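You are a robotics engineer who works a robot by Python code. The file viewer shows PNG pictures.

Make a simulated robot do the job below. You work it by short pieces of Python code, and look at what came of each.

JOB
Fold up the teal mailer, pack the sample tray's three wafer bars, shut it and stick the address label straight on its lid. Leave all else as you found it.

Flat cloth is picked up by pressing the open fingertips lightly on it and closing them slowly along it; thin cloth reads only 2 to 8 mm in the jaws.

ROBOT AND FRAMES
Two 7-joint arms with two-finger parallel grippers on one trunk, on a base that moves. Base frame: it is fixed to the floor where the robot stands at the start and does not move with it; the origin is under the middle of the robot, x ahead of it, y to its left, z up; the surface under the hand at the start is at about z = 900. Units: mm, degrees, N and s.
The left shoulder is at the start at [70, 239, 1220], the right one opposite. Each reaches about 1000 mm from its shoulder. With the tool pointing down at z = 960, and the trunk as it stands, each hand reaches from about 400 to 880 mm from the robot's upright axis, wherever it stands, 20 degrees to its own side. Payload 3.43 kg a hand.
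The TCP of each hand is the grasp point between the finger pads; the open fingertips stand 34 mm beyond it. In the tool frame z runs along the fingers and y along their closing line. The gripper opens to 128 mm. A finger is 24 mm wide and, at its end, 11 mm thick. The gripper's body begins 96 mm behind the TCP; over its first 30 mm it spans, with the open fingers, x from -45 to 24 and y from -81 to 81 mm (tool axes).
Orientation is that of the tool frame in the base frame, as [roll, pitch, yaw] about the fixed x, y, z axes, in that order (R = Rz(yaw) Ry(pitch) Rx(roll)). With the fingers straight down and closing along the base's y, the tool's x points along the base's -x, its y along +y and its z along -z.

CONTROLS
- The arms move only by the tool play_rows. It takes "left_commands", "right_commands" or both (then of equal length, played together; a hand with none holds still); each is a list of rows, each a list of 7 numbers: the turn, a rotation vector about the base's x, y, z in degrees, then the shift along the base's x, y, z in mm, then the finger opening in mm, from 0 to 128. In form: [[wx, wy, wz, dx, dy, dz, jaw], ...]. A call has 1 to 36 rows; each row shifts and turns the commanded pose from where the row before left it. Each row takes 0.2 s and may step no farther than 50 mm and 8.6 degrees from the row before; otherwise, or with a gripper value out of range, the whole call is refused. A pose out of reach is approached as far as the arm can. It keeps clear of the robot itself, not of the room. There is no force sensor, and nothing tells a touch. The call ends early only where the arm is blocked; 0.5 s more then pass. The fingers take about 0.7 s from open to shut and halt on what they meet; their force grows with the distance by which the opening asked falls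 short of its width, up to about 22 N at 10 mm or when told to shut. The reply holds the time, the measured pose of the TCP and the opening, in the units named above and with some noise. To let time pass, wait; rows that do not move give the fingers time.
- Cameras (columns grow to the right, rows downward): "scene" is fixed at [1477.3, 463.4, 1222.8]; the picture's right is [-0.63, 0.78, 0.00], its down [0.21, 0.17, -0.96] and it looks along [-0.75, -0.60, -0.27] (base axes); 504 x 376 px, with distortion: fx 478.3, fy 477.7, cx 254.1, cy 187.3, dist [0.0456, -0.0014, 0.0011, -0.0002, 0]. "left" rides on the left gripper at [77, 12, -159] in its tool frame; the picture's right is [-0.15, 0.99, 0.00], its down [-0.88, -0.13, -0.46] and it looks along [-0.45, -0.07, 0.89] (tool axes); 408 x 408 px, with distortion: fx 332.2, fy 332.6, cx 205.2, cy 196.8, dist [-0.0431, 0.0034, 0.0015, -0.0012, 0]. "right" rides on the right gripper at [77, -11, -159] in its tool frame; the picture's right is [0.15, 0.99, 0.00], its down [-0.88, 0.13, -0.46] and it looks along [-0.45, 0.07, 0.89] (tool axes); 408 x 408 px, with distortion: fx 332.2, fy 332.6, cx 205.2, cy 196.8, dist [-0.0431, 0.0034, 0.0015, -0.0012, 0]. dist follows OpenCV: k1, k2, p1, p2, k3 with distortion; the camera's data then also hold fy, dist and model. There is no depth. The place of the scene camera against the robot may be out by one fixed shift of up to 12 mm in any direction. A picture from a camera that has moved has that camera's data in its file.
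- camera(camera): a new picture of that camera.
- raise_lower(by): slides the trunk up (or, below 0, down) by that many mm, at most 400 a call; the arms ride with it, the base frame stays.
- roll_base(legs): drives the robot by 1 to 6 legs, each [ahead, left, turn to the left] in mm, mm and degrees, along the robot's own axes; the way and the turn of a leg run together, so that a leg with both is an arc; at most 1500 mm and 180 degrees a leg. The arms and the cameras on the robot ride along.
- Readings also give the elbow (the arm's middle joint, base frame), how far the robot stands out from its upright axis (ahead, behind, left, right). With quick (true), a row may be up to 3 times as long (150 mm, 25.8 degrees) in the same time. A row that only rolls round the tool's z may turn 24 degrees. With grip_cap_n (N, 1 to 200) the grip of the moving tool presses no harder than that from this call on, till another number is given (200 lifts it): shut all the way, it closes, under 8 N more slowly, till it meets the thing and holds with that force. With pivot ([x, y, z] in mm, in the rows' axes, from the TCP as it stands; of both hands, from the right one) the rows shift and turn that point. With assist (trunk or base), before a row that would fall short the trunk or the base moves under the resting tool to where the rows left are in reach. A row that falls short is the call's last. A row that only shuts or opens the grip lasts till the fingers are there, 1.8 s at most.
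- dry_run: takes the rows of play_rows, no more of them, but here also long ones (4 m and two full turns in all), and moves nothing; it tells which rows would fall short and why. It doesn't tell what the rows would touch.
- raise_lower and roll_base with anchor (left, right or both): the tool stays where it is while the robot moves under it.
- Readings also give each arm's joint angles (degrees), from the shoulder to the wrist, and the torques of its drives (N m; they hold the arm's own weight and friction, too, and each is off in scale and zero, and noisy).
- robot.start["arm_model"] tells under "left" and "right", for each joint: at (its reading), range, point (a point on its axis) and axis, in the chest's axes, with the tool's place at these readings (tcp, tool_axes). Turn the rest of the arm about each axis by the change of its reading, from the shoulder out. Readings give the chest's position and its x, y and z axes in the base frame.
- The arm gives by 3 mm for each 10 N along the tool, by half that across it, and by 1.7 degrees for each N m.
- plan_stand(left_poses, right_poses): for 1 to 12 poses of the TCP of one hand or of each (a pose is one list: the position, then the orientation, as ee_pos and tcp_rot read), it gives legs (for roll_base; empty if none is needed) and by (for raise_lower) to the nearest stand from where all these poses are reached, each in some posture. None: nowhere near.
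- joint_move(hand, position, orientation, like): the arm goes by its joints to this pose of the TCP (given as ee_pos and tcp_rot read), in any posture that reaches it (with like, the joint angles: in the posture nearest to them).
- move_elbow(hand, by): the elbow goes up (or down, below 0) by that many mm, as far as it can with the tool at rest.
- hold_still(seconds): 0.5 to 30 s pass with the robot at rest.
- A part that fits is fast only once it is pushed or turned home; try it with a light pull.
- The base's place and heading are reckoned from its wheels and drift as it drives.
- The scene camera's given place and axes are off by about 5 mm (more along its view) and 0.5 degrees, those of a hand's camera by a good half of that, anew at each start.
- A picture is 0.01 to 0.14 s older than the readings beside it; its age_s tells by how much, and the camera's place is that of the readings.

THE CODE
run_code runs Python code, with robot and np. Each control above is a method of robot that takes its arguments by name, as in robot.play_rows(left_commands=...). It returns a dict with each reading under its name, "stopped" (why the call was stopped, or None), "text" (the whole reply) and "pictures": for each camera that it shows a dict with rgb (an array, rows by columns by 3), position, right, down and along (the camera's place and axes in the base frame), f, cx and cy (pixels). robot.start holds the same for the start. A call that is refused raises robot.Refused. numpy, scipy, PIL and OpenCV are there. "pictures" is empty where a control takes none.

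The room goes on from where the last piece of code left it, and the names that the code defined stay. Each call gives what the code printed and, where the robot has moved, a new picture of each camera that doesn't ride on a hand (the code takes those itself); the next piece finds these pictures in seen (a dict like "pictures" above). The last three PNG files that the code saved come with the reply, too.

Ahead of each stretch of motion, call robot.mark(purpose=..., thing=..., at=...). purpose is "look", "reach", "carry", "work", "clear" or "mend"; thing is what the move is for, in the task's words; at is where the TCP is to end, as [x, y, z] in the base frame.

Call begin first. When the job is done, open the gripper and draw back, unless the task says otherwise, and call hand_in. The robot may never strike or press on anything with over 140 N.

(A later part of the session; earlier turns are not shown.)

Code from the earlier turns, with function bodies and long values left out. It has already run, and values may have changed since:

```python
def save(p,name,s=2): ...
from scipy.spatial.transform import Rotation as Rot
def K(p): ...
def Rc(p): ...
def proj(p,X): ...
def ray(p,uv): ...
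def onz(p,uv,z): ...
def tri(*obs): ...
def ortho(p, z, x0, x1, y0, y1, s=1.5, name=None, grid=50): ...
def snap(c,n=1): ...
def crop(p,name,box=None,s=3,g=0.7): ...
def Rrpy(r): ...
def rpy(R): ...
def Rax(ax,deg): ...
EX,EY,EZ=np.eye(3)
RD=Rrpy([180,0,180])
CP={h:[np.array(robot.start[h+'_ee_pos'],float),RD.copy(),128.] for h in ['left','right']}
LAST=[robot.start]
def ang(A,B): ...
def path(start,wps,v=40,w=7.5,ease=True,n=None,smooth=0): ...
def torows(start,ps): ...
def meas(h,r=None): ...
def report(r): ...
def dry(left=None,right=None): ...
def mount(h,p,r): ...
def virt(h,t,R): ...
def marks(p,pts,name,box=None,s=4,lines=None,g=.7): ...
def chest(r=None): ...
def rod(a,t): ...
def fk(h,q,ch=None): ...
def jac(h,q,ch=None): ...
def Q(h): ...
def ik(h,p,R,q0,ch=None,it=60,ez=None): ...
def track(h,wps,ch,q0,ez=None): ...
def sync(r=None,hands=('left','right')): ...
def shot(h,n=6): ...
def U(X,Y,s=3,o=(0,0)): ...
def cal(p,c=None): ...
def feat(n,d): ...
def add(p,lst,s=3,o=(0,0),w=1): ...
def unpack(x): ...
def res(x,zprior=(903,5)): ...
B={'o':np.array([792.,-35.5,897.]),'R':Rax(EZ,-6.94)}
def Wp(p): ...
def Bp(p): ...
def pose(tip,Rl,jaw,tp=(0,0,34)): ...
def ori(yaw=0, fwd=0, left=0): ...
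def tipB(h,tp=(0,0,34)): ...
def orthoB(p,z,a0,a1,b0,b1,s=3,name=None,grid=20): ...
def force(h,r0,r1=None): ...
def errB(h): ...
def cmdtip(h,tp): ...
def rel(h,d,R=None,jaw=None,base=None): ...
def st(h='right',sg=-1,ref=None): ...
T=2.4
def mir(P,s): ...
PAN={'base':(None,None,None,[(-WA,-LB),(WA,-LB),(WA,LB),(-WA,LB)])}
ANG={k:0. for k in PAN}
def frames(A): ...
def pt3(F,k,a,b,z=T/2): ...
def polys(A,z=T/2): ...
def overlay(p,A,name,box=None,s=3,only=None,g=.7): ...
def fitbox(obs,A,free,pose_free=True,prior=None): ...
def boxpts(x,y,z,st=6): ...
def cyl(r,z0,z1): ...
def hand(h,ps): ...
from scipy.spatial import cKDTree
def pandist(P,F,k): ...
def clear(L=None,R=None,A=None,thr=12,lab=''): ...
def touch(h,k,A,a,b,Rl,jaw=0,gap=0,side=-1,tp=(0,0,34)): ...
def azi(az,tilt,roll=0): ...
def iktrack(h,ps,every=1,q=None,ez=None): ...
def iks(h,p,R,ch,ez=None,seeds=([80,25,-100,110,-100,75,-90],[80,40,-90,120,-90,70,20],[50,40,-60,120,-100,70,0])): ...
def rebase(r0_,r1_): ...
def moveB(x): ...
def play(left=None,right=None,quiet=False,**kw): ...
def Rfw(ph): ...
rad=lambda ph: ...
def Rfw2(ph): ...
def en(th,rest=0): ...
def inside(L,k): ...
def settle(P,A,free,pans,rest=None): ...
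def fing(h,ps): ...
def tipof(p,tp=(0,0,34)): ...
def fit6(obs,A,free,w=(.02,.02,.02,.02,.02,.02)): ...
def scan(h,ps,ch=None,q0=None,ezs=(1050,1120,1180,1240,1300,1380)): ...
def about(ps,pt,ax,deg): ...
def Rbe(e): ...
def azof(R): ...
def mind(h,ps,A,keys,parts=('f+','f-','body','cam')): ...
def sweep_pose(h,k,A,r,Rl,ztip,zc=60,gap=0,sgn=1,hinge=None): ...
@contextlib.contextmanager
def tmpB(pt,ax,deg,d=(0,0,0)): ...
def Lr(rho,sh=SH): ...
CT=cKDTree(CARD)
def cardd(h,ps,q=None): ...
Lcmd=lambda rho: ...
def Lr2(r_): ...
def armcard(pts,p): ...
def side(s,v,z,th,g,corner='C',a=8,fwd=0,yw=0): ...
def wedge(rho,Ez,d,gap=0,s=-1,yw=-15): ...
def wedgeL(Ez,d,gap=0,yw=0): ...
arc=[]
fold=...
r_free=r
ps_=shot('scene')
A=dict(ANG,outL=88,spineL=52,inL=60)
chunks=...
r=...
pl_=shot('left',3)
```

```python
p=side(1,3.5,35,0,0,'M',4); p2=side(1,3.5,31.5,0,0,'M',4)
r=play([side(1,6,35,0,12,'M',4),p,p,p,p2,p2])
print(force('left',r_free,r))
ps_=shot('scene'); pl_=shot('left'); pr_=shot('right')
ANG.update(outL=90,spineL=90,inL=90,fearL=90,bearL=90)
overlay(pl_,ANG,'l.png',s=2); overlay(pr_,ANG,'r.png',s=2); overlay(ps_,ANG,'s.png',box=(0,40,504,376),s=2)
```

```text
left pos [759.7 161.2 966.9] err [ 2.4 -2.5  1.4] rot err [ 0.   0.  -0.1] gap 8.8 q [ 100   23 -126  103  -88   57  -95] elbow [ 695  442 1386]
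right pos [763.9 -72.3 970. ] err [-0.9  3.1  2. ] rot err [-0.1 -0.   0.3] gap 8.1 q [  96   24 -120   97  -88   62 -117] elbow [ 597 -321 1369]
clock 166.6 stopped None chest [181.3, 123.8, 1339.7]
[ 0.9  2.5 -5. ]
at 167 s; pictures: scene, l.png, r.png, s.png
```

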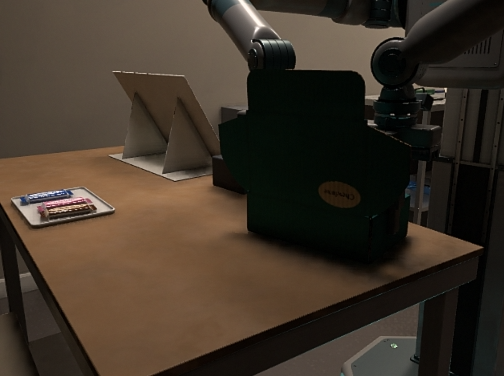

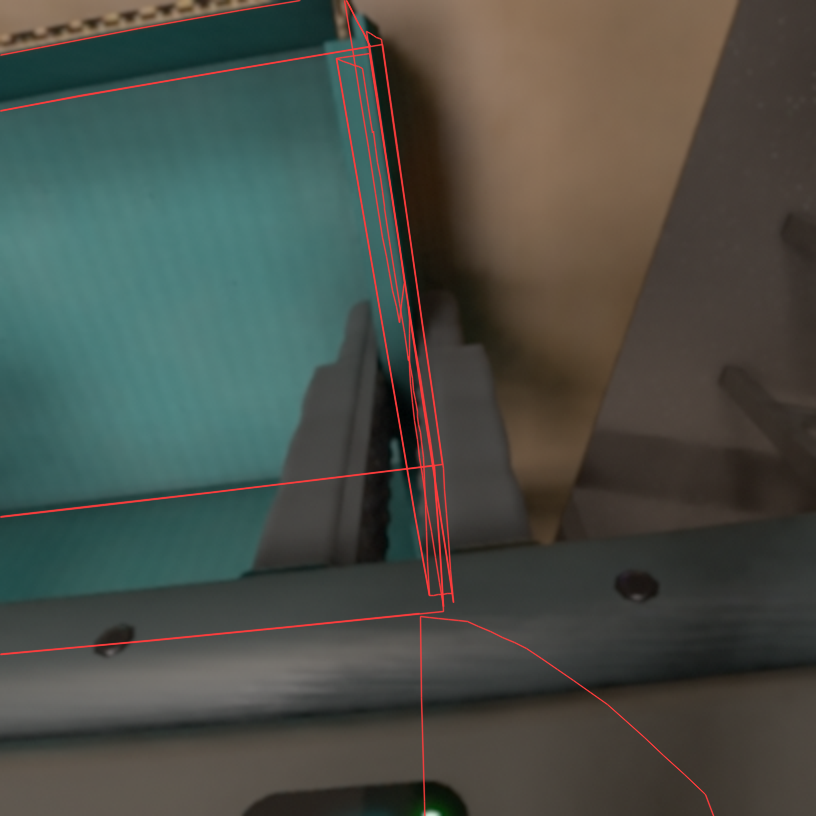

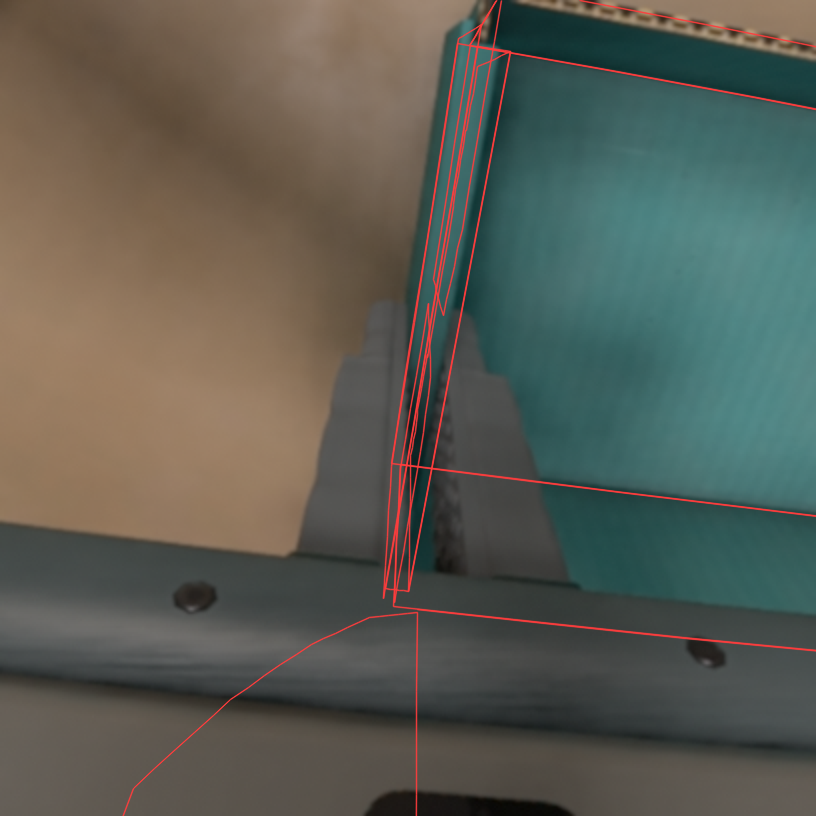

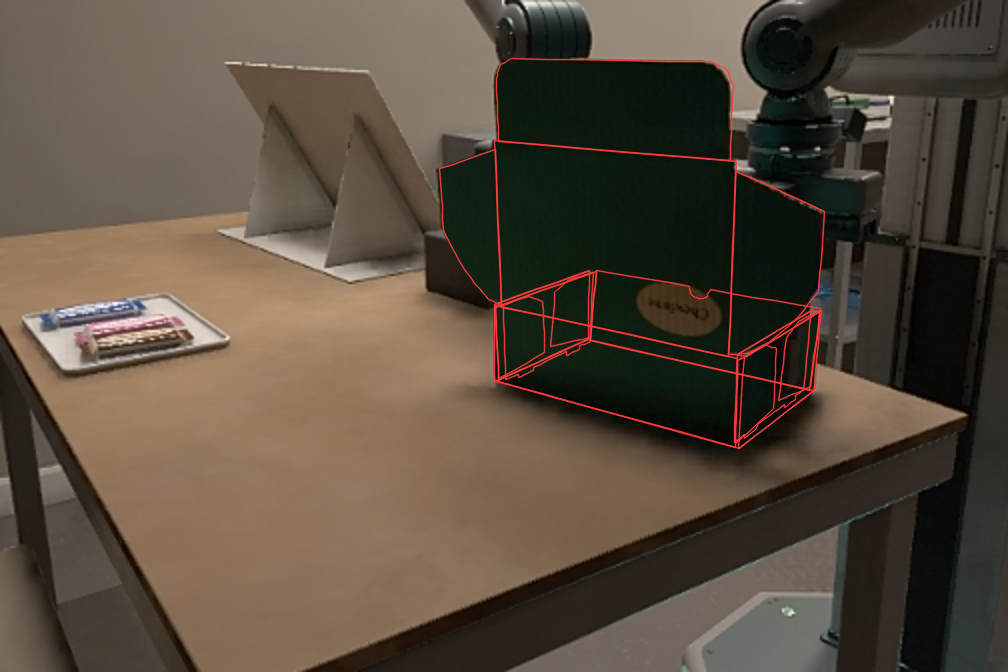

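```python
ps_=shot('scene',12)
crop(ps_,'s.png',box=(5,175,125,235),s=9,g=.9)
ortho(cal(ps_),915,800,1120,-680,-340,2.5,'o.png',50)
pts=fk('right',Q('right'))[2]; print(np.round(pts)); print(np.linalg.norm(pts[3]-pts[1]),np.linalg.norm(pts[5]-pts[3]),np.linalg.norm(meas('right')[0]-pts[5]))
```

```text
[[ 226.  -45. 1340.]
 [ 216. -121. 1340.]
 [ 325. -188. 1353.]
 [ 595. -321. 1367.]
 [ 668. -251. 1318.]
 [ 759.  -71. 1209.]
 [ 759.  -72. 1154.]]
429.6719789600803 338.2258283685005 238.8098753825671
at 167 s; pictures: s.png, o.png
```

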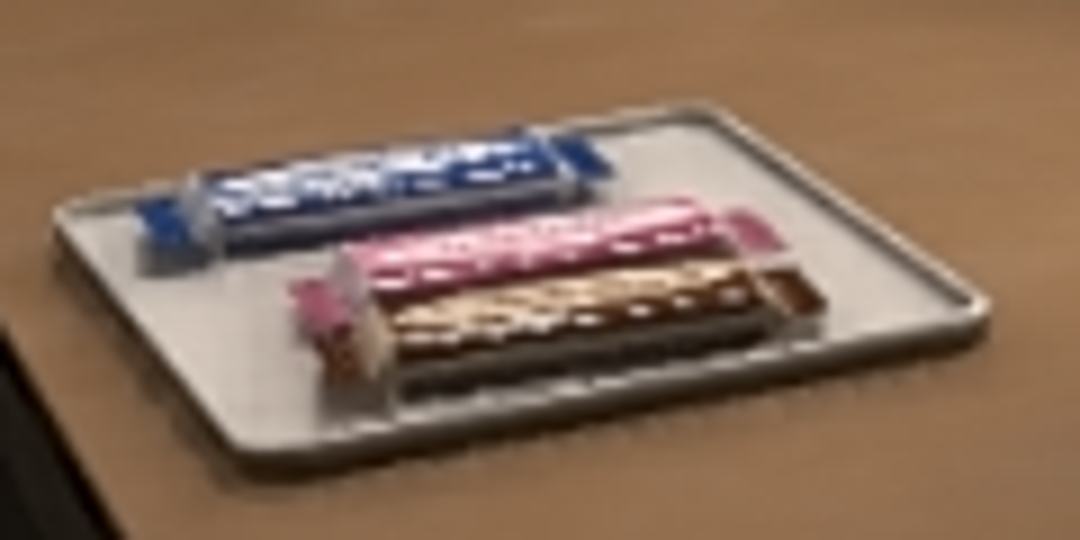

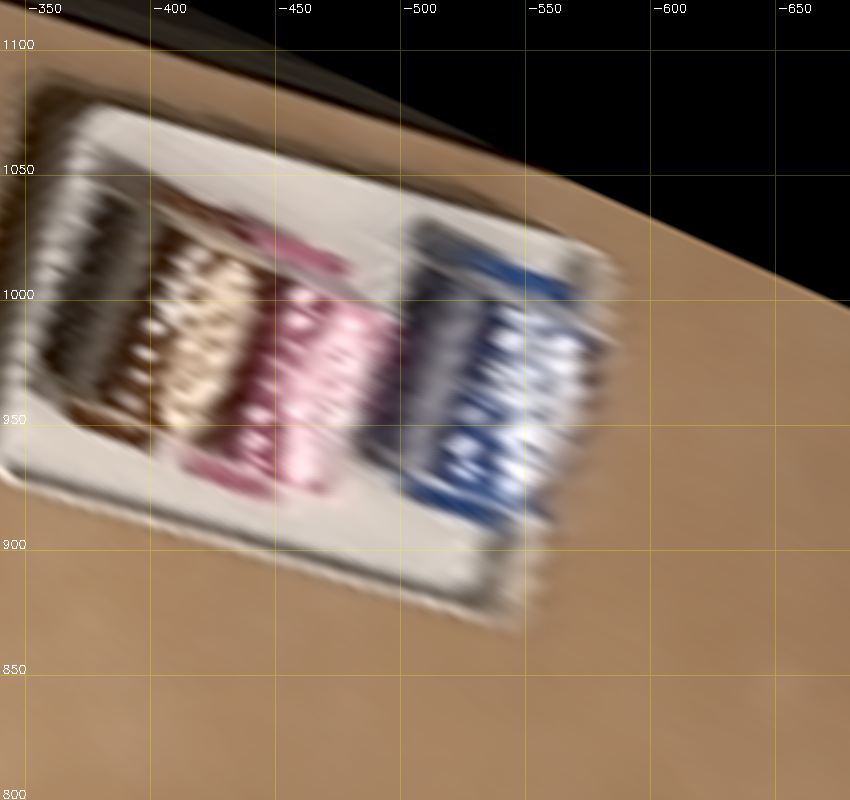

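```python
def onpanel(k,A,a,b,xf,zf,jaw,off=0):
    F=frames(A);R,t=F[k]; xf=np.array(xf,float);zf=np.array(zf,float); Rf=np.c_[xf,np.cross(zf,xf),zf]
    return pose(pt3(F,k,a,b,T/2+off),R@Rf,jaw)
def LA(lam,om=0,tau=0,back=87): return dict(ANG,back=back,lid=180-lam-back,wingL=om,wingR=om,tuck=tau)
def wingp(s,lam,om,jaw=0,sd=(94,36),back=87): return onpanel('wingL' if s>0 else 'wingR',LA(lam,om,0,back),150.8+sd[0],s*(109.5+sd[1]),(0,-s,0),(-1,0,0),jaw)
def tuckp(lam,tau,jaw=0,d=36,b=72): return onpanel('tuck',LA(lam,90,tau),299.3+d,b,(-1,0,0),(0,-1,0),jaw)
def wpose(tip,yaw,tilt,jaw,roll=0):
    R=azi(yaw,tilt,roll); return [np.array(tip,float)-R[:,2]*34,R,float(jaw)]
def chs(x,y,hd,z): R=Rax(EZ,hd); return np.array([x,y,z])+R@np.array([8,-3,0]),R
def seqtest(h,ps,ch,q0,ez=None,show=True):
    q=np.array(q0,float); out=[]; prev=None
    for p in ps:
        mids=[p] if prev is None else path(prev,[p],v=80,w=20,ease=False)
        for m in mids: q,e,pts=ik(h,m[0],m[1],q,ch,40 if prev is not None else 100,ez)
        prev=p; out.append('e%.0f c%.0f z%.0f %s'%(e,min(armcard(pts,p),CT.query(np.linspace(pts[1],pts[3],20))[0].min()),pts[3,2],np.round(q).astype(int).tolist()))
    if show: print('  '+'\n  '.join(out))
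    return q
for st in[(250,50,3,1400),(174,128,-7,1440)]:
    ch=chs(*st); print(st)
    print(' bars'); seqtest('right',[wpose((995,-403,905),-20,20,60),wpose((963,-535,905),-20,20,60),pose((0,0,6),ori(0,20),60),pose((0,65,6),ori(0,20),60)],ch,Q('right'))
    for h,s in(('right',-1),('left',1)):
        print(' wing',h); seqtest(h,[pose((10,s*117,130),ori(s*45,0),20),wingp(s,92,0),wingp(s,88,98),wingp(s,60,98),wingp(s,40,94)],ch,Q(h))
```

```text
(250, 50, 3, 1400)
 bars
  e0 c161 z1364 [86, 48, -127, 75, -104, 40, -115]
  e0 c137 z1356 [83, 58, -123, 68, -94, 37, -137]
  e0 c223 z1275 [74, 17, -114, 116, -136, 80, -66]
  e0 c268 z1267 [73, 8, -112, 109, -133, 81, -66]
 wing right
  e0 c292 z1458 [101, 31, -122, 118, -94, 62, -48]
  e0 c295 z1466 [102, 34, -118, 105, -83, 68, -21]
  e0 c307 z1475 [103, 30, -118, 115, -90, 66, 92]
  e0 c283 z1430 [97, 27, -126, 139, -139, 80, 134]
  e19 c295 z1367 [89, 11, -144, 141, -161, 105, 155]
 wing left
  e0 c612 z1475 [103, 22, -124, 113, -90, 59, -50]
  e0 c661 z1482 [104, 24, -121, 100, -78, 65, -23]
  e0 c607 z1508 [107, 20, -124, 110, -84, 59, 90]
  e0 c586 z1474 [103, 15, -131, 135, -136, 72, 139]
  e11 c579 z1361 [88, 8, -139, 139, -161, 102, 149]
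(174, 128, -7, 1440)
 bars
  e40 c143 z1291 [68, 14, -99, 5, -77, 48, -169]
  e86 c65 z1293 [66, 26, -93, 9, -75, 47, -169]
  e324 c488 z1405 [84, -20, -85, 5, -85, 87, -169]
  e347 c497 z1428 [88, -20, -84, 5, -84, 87, -169]
 wing right
  e0 c306 z1462 [95, 24, -121, 95, -87, 61, -73]
  e0 c320 z1466 [95, 21, -117, 78, -77, 68, -46]
  e0 c346 z1496 [100, 21, -123, 92, -82, 60, 67]
  e0 c303 z1470 [97, 26, -130, 121, -139, 60, 116]
  e87 c258 z1402 [88, 22, -140, 127, -161, 80, 135]
 wing left
  e0 c612 z1482 [98, 22, -126, 101, -88, 57, -52]
  e0 c661 z1487 [99, 24, -122, 87, -77, 64, -25]
  e0 c607 z1512 [102, 20, -126, 97, -83, 58, 88]
  e0 c586 z1494 [100, 15, -134, 122, -134, 67, 139]
  e0 c579 z1397 [87, 9, -139, 125, -157, 94, 151]
at 167 s; pictures: none, as the robot has not moved
```

```python
pL=rel('left',(1.5,-1.5,2),jaw=44); pR=rel('right',(0,2,2),jaw=44)
pL2=rel('left',(0,0,22),base=pL); pR2=rel('right',(0,0,22),base=pR)
robot.mark(purpose='clear',thing='side walls of the mailer',at=pR2[0].tolist())
r=play([pL,pL,pL2],[pR,pR,pR2])
ps_=shot('scene'); pl_=shot('left'); pr_=shot('right')
crop(pl_,'l.png',s=2,g=.6); crop(pr_,'r.png',s=2,g=.6); overlay(ps_,ANG,'s.png',box=(200,40,504,310),s=3)
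```

```text
left pos [761.9 161.  988.4] err [ 3.1 -1.2 -1.1] rot err [-0.1  0.1 -0. ] gap 44.1 q [ 101   23 -124  104  -87   58  -96] elbow [ 693  446 1398]
right pos [764.3 -71.5 991.4] err [-0.5  1.9 -0.6] rot err [-0.  -0.   0.3] gap 44.6 q [  98   25 -120   98  -86   63 -117] elbow [ 592 -327 1379]
clock 167.8 stopped None chest [182.6, 124.6, 1340.4]
at 168 s; pictures: scene, l.png, r.png, s.png
```

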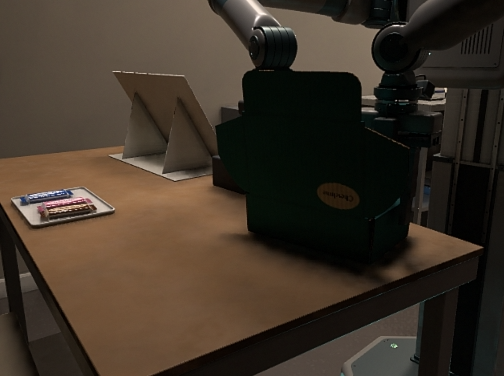

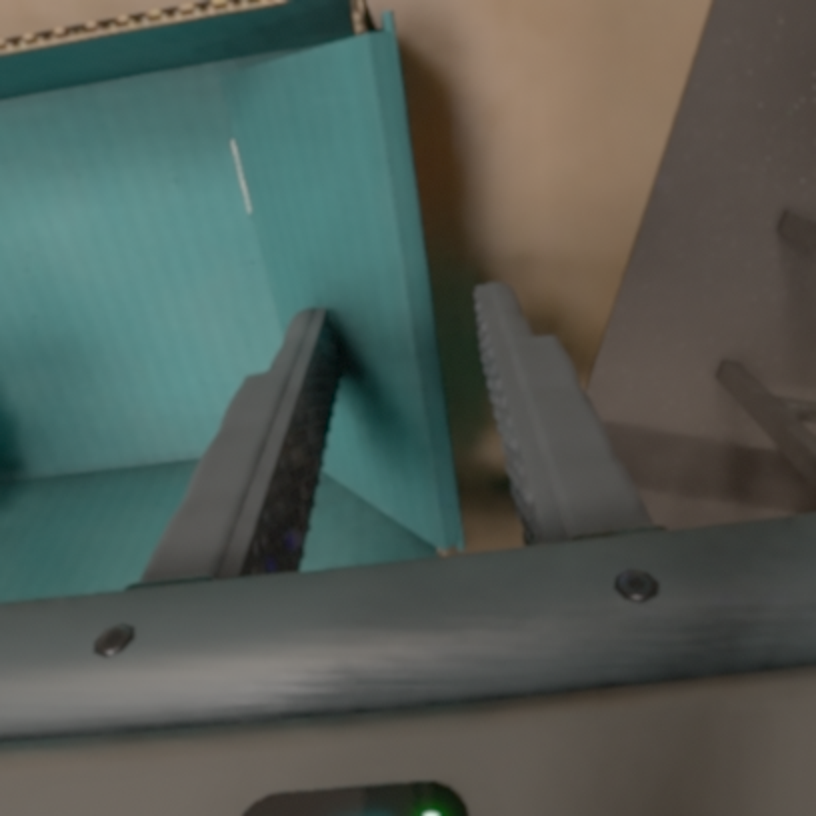

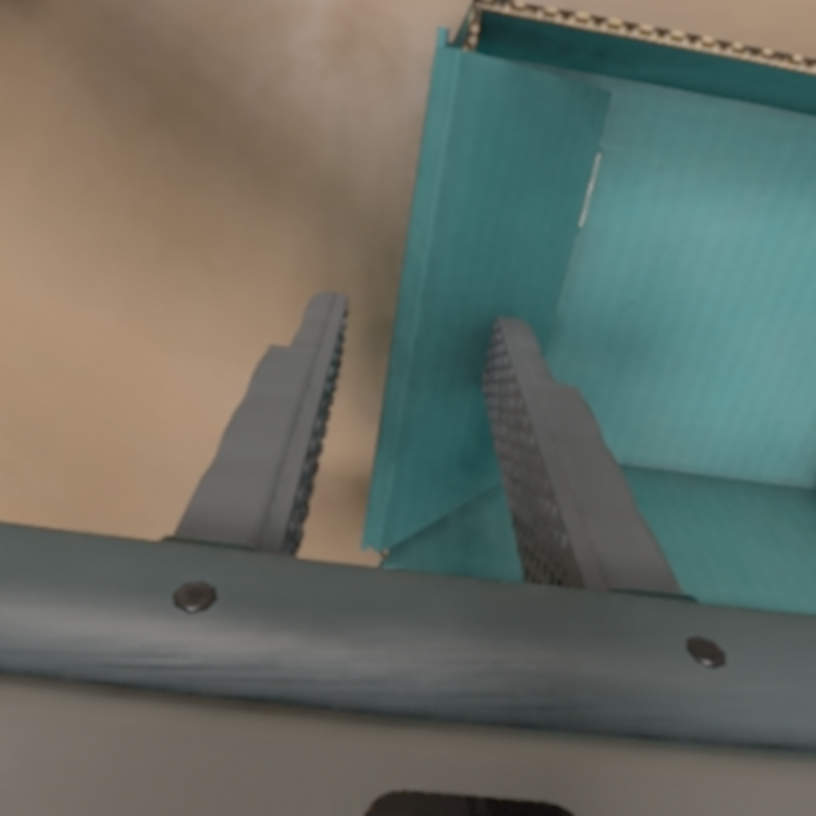

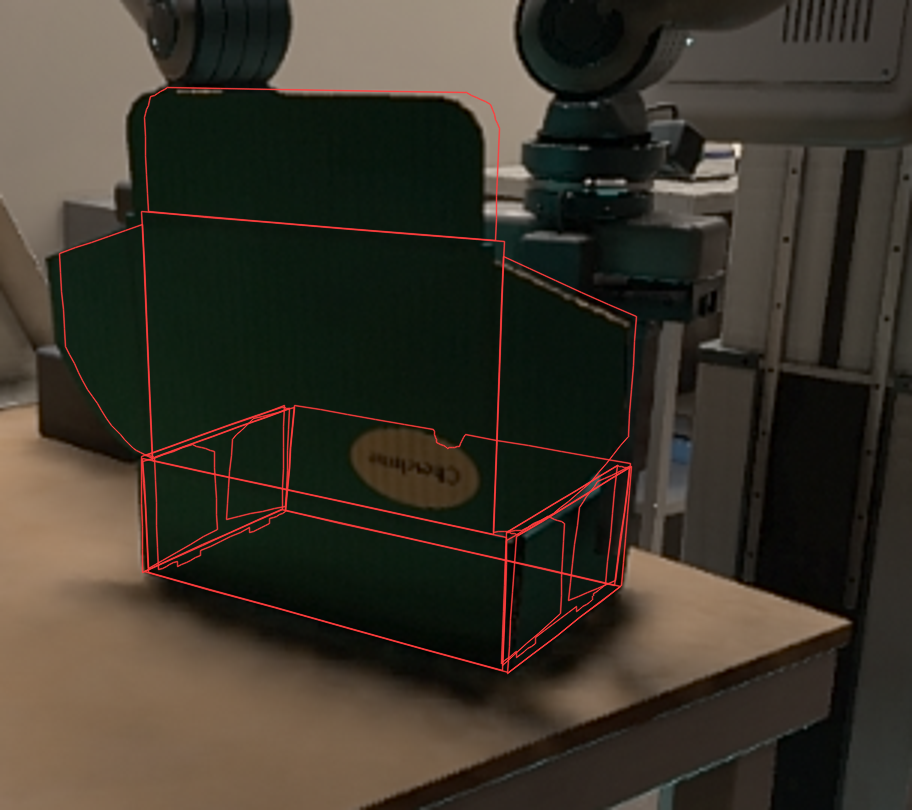

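```python
moveB([1.0,-1.5,0])
print(tipB('left',(0,-22,34)),tipB('right',(0,22,34)))
seq=[(22,47,-3),(17,38,-6),(12,32,-9),(7,29,-10),(3,27,-10),(2,24,-10),(2,19,-10),(2,14,-10),(3.5,11,-10)]
PL=[side(1,v,z,t_,44,'D',6) for v,z,t_ in seq]; PR=[side(-1,v,z,t_,44,'D',9) for v,z,t_ in seq]
clear(PL[-1],PR[-1],dict(ANG,back=82),8)
r_free=LAST[0]
robot.mark(purpose='mend',thing='inner side walls of the mailer',at=PR[-1][0].tolist())
for i,j in[(0,3),(3,6),(6,9)]:
    r=play(PL[i:j],PR[i:j],quiet=True)
    print(errB('left'),errB('right'),force('left',r_free,r),force('right',r_free,r),tipB('left',(0,-22,34)),tipB('right',(0,22,34)))
    if max(errB('left')[2],errB('right')[2])>8: break
pl_=shot('left'); pr_=shot('right')
crop(pl_,'l.png',s=2,g=.6); crop(pr_,'r.png',s=2,g=.6)
```

```text
B [755.6  45.3 900. ] 0.61
[ 7.5 93.5 54.4] [  7.5 -94.9  57.4]
 l.f--base:7 l.f--fearL:0 l.f--bearL:0 l.f--outL:2 l.f--spineL:8 l.f--inL:0 r.f+-base:7 r.f+-fearR:2 r.f+-bearR:0 r.f+-outR:2 r.f+-spineR:8 r.f+-inR:0 hands:53
[ 2.7 -1.1  0.6] [ 0.   3.2 -1.8] [-0.8  0.7 -0.1] [-1.2 -0.7  1.4] [  8.8 107.1  32.6] [   8.9 -105.1   30.2]
[ 2.7 -3.4  2.3] [-1.5  4.3  1.6] [ 0.2  8.2 -5.5] [ 1.5 -7.1 -3.6] [  8.6 114.5  26.5] [   7.4 -113.3   25.9]
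[ 2.7 -2.2 -0.5] [-0.5  2.5 -0.9] [ 0.4  4.9 -2.6] [ 0.9 -3.2 -1.2] [  8.5 114.4  10.6] [   8.3 -113.8   10.3]
at 171 s; pictures: scene, l.png, r.png
```

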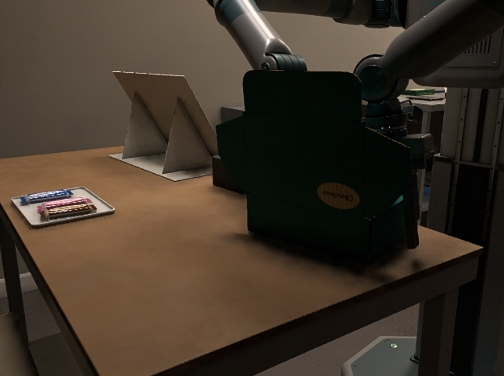

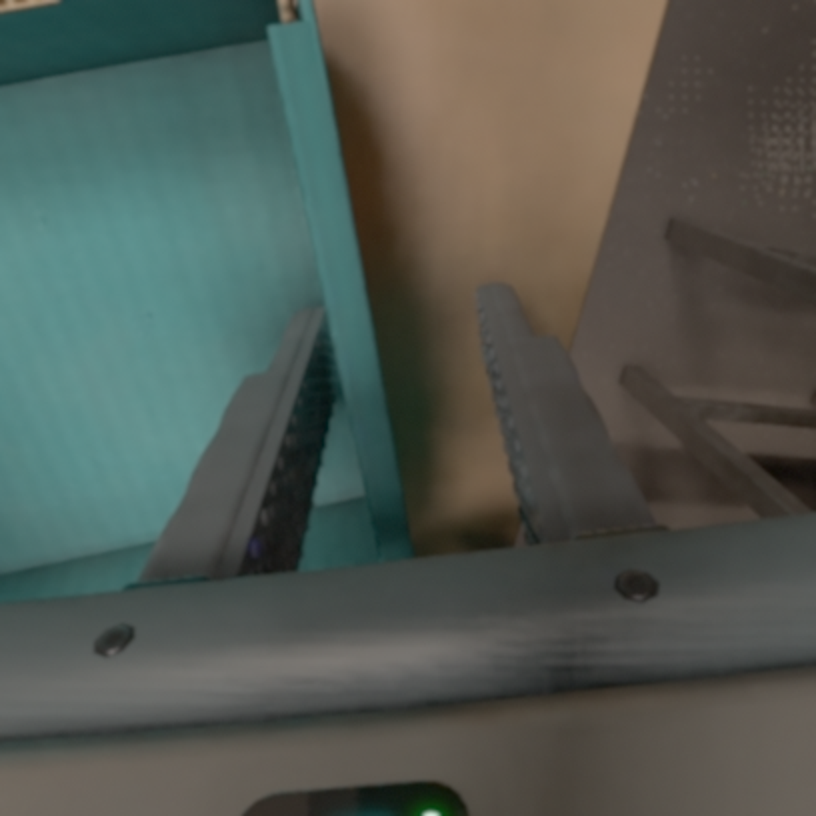

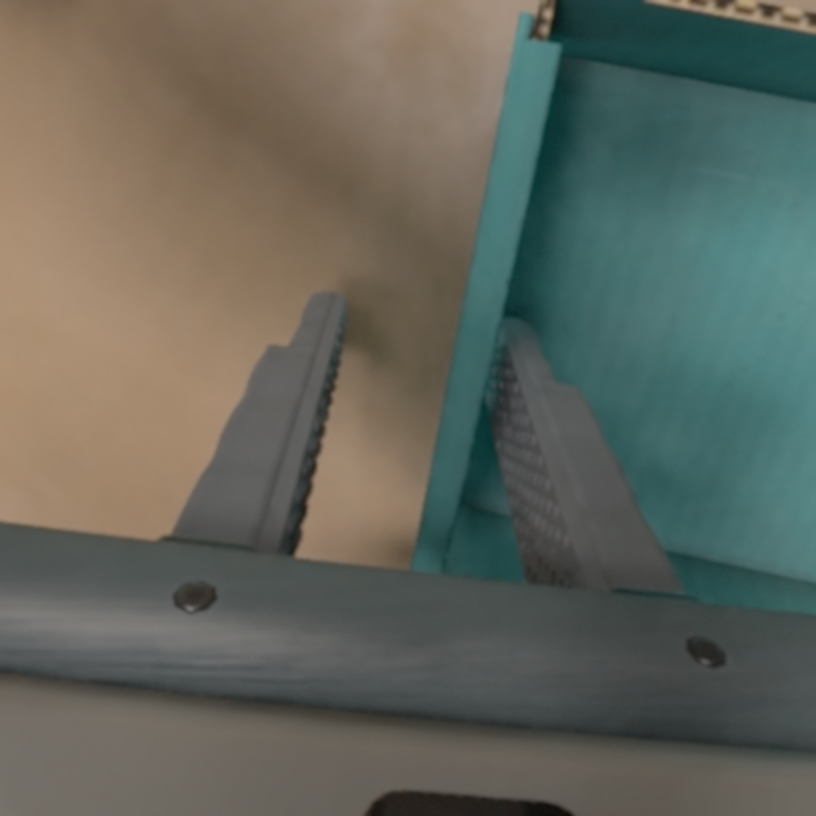

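```python
seq=[(12,12,-10),(20,22,-8)]
PL=[side(1,v,z,t_,44,'D',6) for v,z,t_ in seq]; PR=[side(-1,v,z,t_,44,'D',9) for v,z,t_ in seq]
robot.mark(purpose='clear',thing='inner side walls of the mailer',at=PR[-1][0].tolist())
r=play(PL,PR)
pl_=shot('left'); pr_=shot('right'); ps_=shot('scene')
crop(pl_,'l.png',s=2,g=.6); crop(pr_,'r.png',s=2,g=.6); overlay(ps_,ANG,'s.png',box=(200,40,504,310),s=3)
```

```text
left pos [762.9 162.9 956.7] err [ 2.6  0.1 -2. ] rot err [-0.   0.2 -0.1] gap 44.0 q [  98   18 -126   99  -88   64  -94] elbow [ 702  406 1379]
right pos [765.  -71.3 954.8] err [-0.8  0.6 -3.9] rot err [-0.2  0.2  0.1] gap 44.8 q [  96   19 -123   95  -90   66 -113] elbow [ 612 -288 1363]
clock 172.9 stopped None chest [184.3, 125.1, 1341.5]
at 173 s; pictures: scene, l.png, r.png, s.png
```

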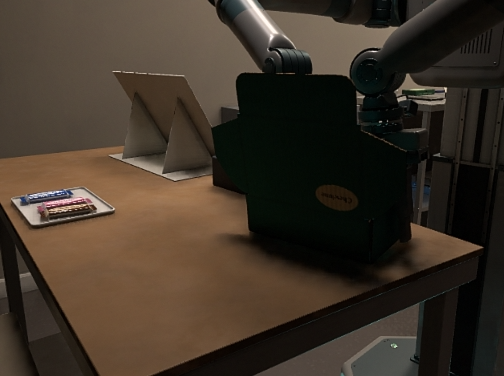

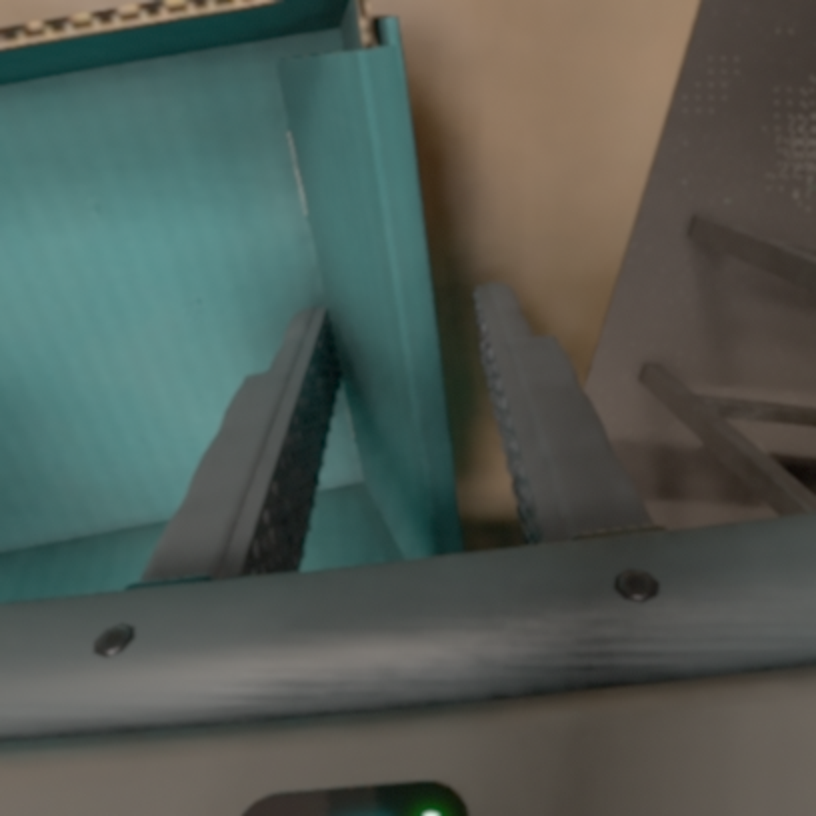

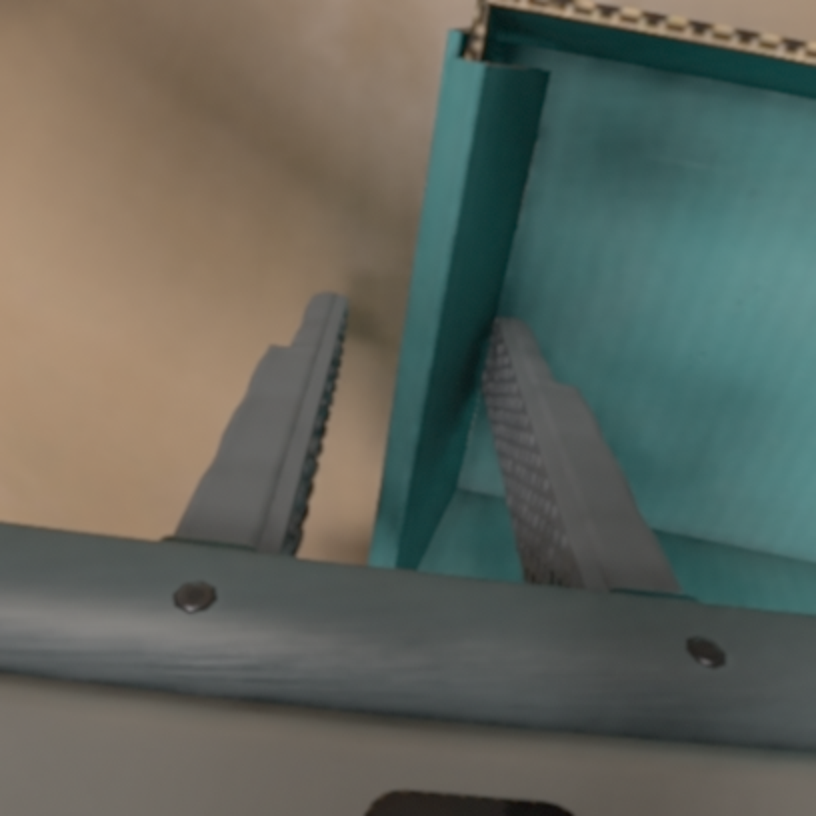

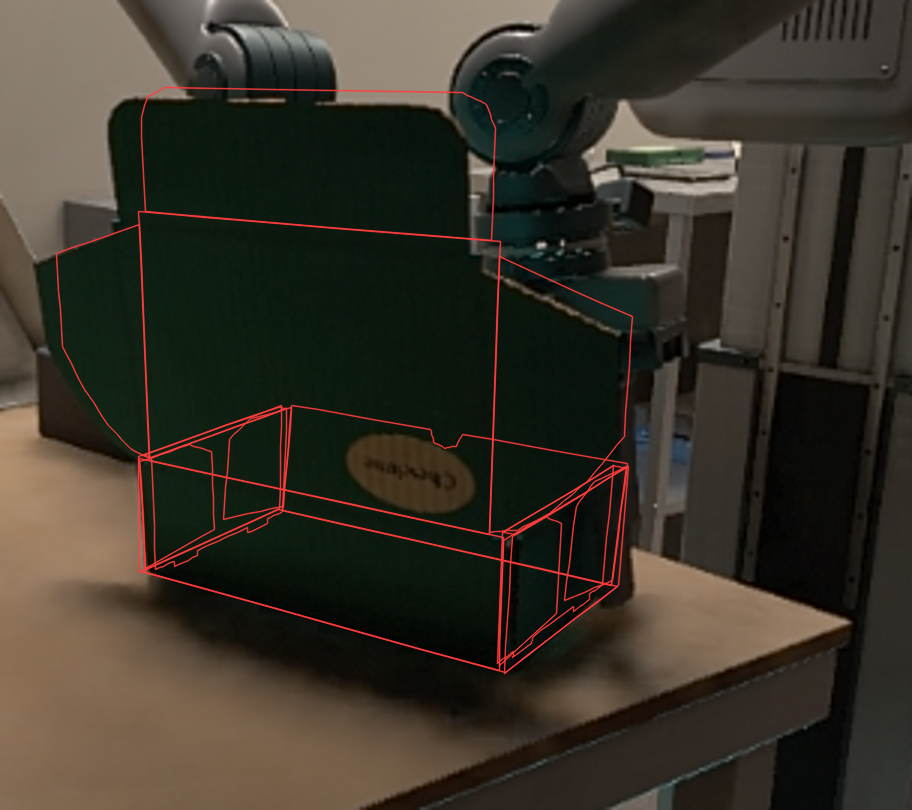

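```python
O=(200,40)
obs=[(pl_,'outL',-78,194.5,U(392,17,2)),(pl_,'inL',-71,274.5,U(279,61,2)),(pl_,'inL',-74,201.5,U(364,49,2)),(pr_,'outR',-78,-194.5,U(455,29,2)),(pr_,'inR',-71,-274.5,U(550,70,2)),(pr_,'inR',-74,-201.5,U(484,63,2)),(pr_,'front',-150.8,-116.8,U(485,-2,2)),
(ps_,'base',76.5,116.8,U(503,668,3,O)),(ps_,'base',76.5,-116.8,U(147,571,3,O)),(ps_,'lid',299.3,109.5,U(481,256,3,O)),(ps_,'wingR',270,-174,U(36,263,3,O)),(ps_,'back',150.8,116.8,U(505,541,3,O)),(pl_,'inL',-40,278,U(297,172,2))]
A=dict(ANG,spineL=75,inL=88,spineR=75,inR=88); free=['back','lid','outL','inL','outR','inR','front']
x=fit6(obs,A,free,w=(.05,.05,.05,.02,.02,.05)); A.update(dict(zip(free,x[6:])))
Bf=dict(B); B.update({'o':Wp(x[:3]),'R':B['R']@Rot.from_euler('xyz',x[3:6],degrees=True).as_matrix()})
overlay(pl_,A,'l.png',s=2); overlay(pr_,A,'r.png',s=2); overlay(ps_,A,'s.png',box=(200,40,504,310),s=3); B.update(Bf)
```

```text
shift [-2.3  1.3  4.6] rpy [-0.2  4.1 -0.2] {'back': 88.2, 'lid': -6.1, 'outL': 88.1, 'inL': 93.3, 'outR': 89.2, 'inR': 94.4, 'front': 84.5} res [ 1.3  0.  -0.8 -0.9 -1.3 -0.2 -1.1  0.4 -0.1  0.4  1.1 -0.5 -0.  -0.  -0.3  1.1  0.7  0.3 -0.4  0.2  0.4 -0.5 -0.3 -0.2  1.   1.1]
at 173 s; pictures: l.png, r.png, s.png
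```

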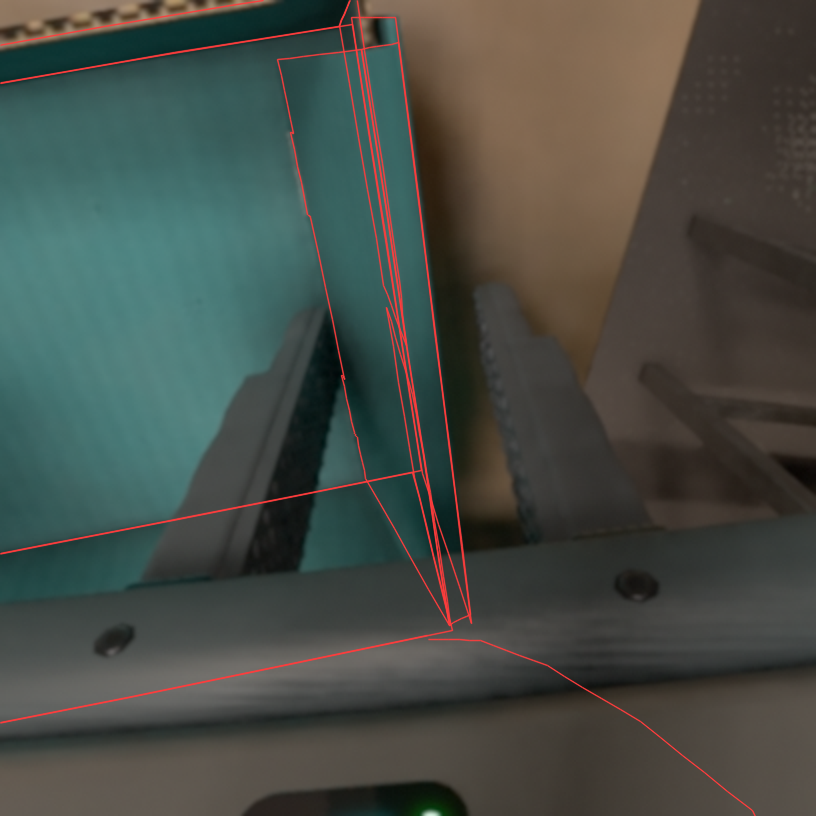

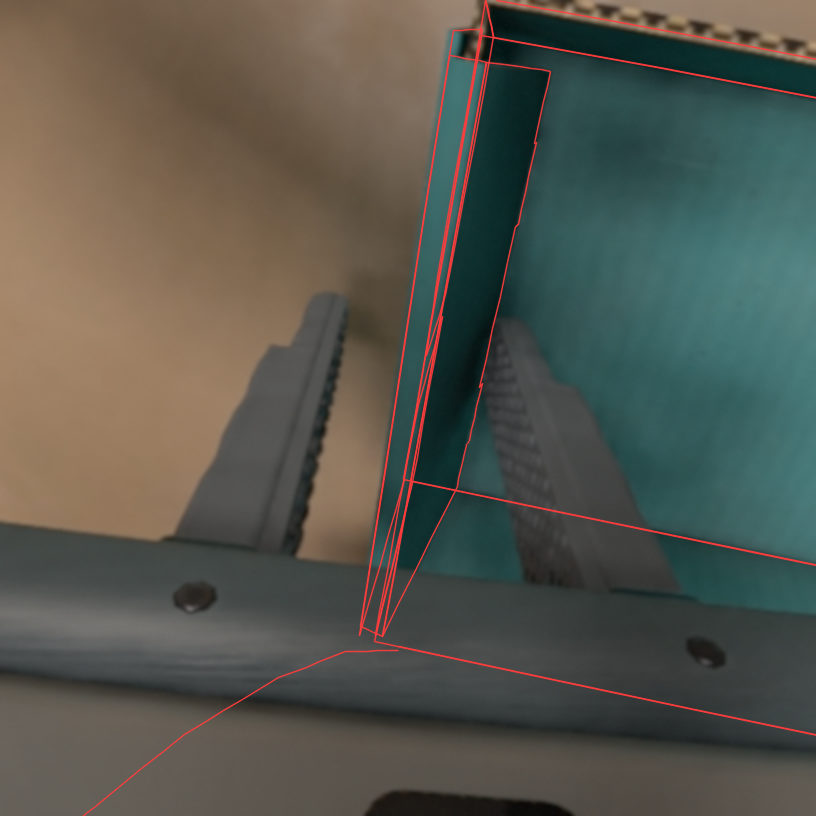

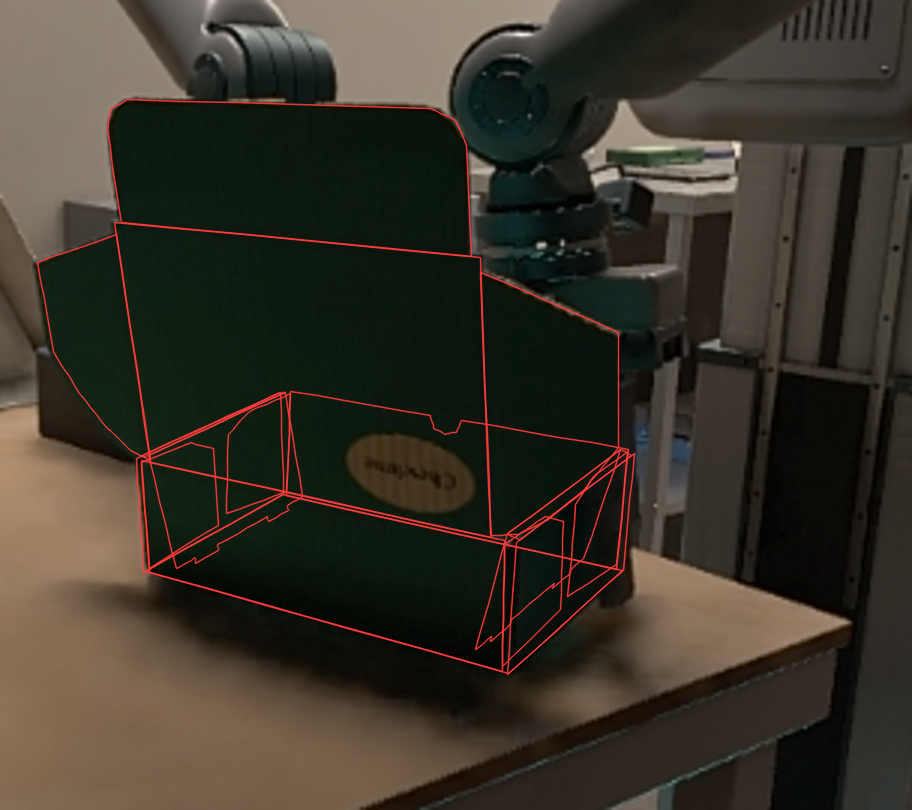

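```python
moveB([-1.5,1.0,-0.2])
ANG.update(back=87,lid=-3,front=84.5)
def two(s,yaw,psi,phi,g,a,v,z):
    Rl=Rax(EX,s*phi)@Rax(EY,-psi)@Rax(EZ,-s*yaw)@RD
    cs_=np.array([[x_,-s*y_,34] for x_ in(-12,12) for y_ in(g/2,g/2+11)])
    tp=cs_[np.argmax((cs_@Rl.T)[:,1]*s)]
    return pose((a,s*(120.3-v),z),Rl,g,tp)
def hightip(s,p): return np.round([tipof(p,(x_,s*p[2]/2,34))*[1,s,1] for x_ in(-12,12)],1).tolist()
keys=[(8,5,8,50,5,20,24),(20,13,8,60,1,21,35),(34,22,8,71,-5,21,44),(48,29,8,80,-11,20,49),(62,32,8,80,-16,17,49),(73,32,8,80,-19,12,45),(75,32,8,80,-20,5,42)]
Aw=dict(ANG,outL=88,spineL=60,inL=108)
for k in keys:
    p=two(1,*k); print(k,hightip(1,p),'high-wall %.0f'%mind('left',p,Aw,['outL','spineL','inL','wingL','lid','back'],('f+',)),'low-front %.0f'%mind('left',p,Aw,['front','spineL'],('f-',)),'body %.0f'%mind('left',p,Aw,list(PAN),('body','cam')),end=' ')
    H1=np.vstack(list(hand('left',p).values()));H2=np.vstack(list(hand('right',side(-1,3.5,15,0,0,'M',9)).values())); print('hands %.0f'%cKDTree(H1).query(H2)[0].min())
L1=side(1,20,14,-8,44,'D',6)
pl1=path(L1,[two(1,*k) for k in keys],v=20,w=8)
print(len(pl1)); iktrack('left',pl1,3); dry([L1]+pl1)
```

```text
B [754.1  46.3 900. ] 0.41
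(8, 5, 8, 50, 5, 20, 24) [[35.6, 145.7, 33.1], [11.9, 149.2, 31.5]] high-wall 16 low-front 23 body 31 hands 50
(20, 13, 8, 60, 1, 21, 35) [[43.0, 145.7, 51.3], [21.0, 154.5, 47.4]] high-wall 18 low-front 23 body 48 hands 51
(34, 22, 8, 71, -5, 21, 44) [[50.3, 141.2, 72.4], [31.8, 155.5, 66.9]] high-wall 17 low-front 22 body 58 hands 70
(48, 29, 8, 80, -11, 20, 49) [[55.0, 130.6, 90.2], [41.0, 149.3, 85.0]] high-wall 15 low-front 20 body 69 hands 87
(62, 32, 8, 80, -16, 17, 49) [[53.5, 113.5, 94.3], [43.9, 135.3, 91.3]] high-wall 14 low-front 17 body 68 hands 86
(73, 32, 8, 80, -19, 12, 45) [[51.8, 102.6, 88.9], [45.9, 125.8, 88.4]] high-wall 9 low-front 13 body 64 hands 86
(75, 32, 8, 80, -20, 5, 42) [[50.8, 106.7, 85.5], [45.5, 130.1, 85.4]] high-wall 5 low-front 6 body 62 hands 92
12
l 0 e0 [  98   18 -126  100  -91   64  -95] [ 705  408 1376]
l 3 e0 [ 100   18 -127  109 -106   66 -100] [ 703  410 1396]
l 6 e0 [ 102   16 -129  117 -120   71 -106] [ 703  395 1407]
l 9 e0 [ 103   13 -131  120 -126   74 -119] [ 704  371 1412]
l 11 e0 [ 102   12 -132  121 -127   74 -129] [ 704  370 1410]
every row is in reach
at 173 s; pictures: scene
```

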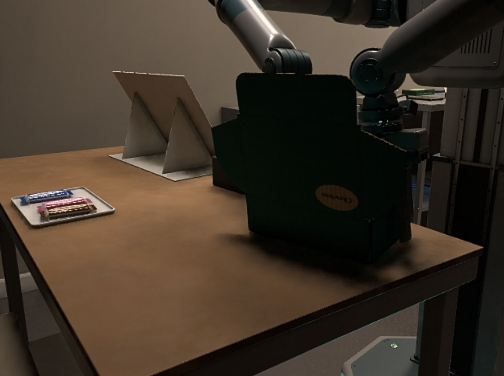

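```python
R1=side(-1,19,16,-6,40,'D',9); R2=side(-1,14,15,-2,24,'D',9); R3=side(-1,3.5,15,0,0,'M',9)
robot.mark(purpose='mend',thing='left inner wall of the mailer',at=pl1[-1][0].tolist())
r=play([L1,L1,L1,L1,L1]+pl1,[R1,R2,R3,R3,R3])
r_free=r
pl_=shot('left'); pr_=shot('right'); ps_=shot('scene')
A=dict(ANG,spineL=70,inL=108)
overlay(pl_,A,'l.png',s=2); crop(pl_,'l2.png',s=2,g=.6); overlay(ps_,A,'s.png',box=(320,150,460,280),s=6,g=.45)
```

```text
left pos [752.2 153.3 989.6] err [ 1.5  0.  -2.7] rot err [-0.3 -0.3 -0.1] gap 79.8 q [ 100   15 -129  121 -129   77 -131] elbow [ 704  386 1392]
right pos [762.6 -69.4 946.1] err [-1.3  1.  -2.9] rot err [-0.   0.1  0.3] gap 8.6 q [  94   23 -122   96  -89   60 -117] elbow [ 602 -313 1356]
clock 176.8 stopped None chest [182.7, 124.3, 1341.6]
at 177 s; pictures: scene, l.png, l2.png, s.png
```

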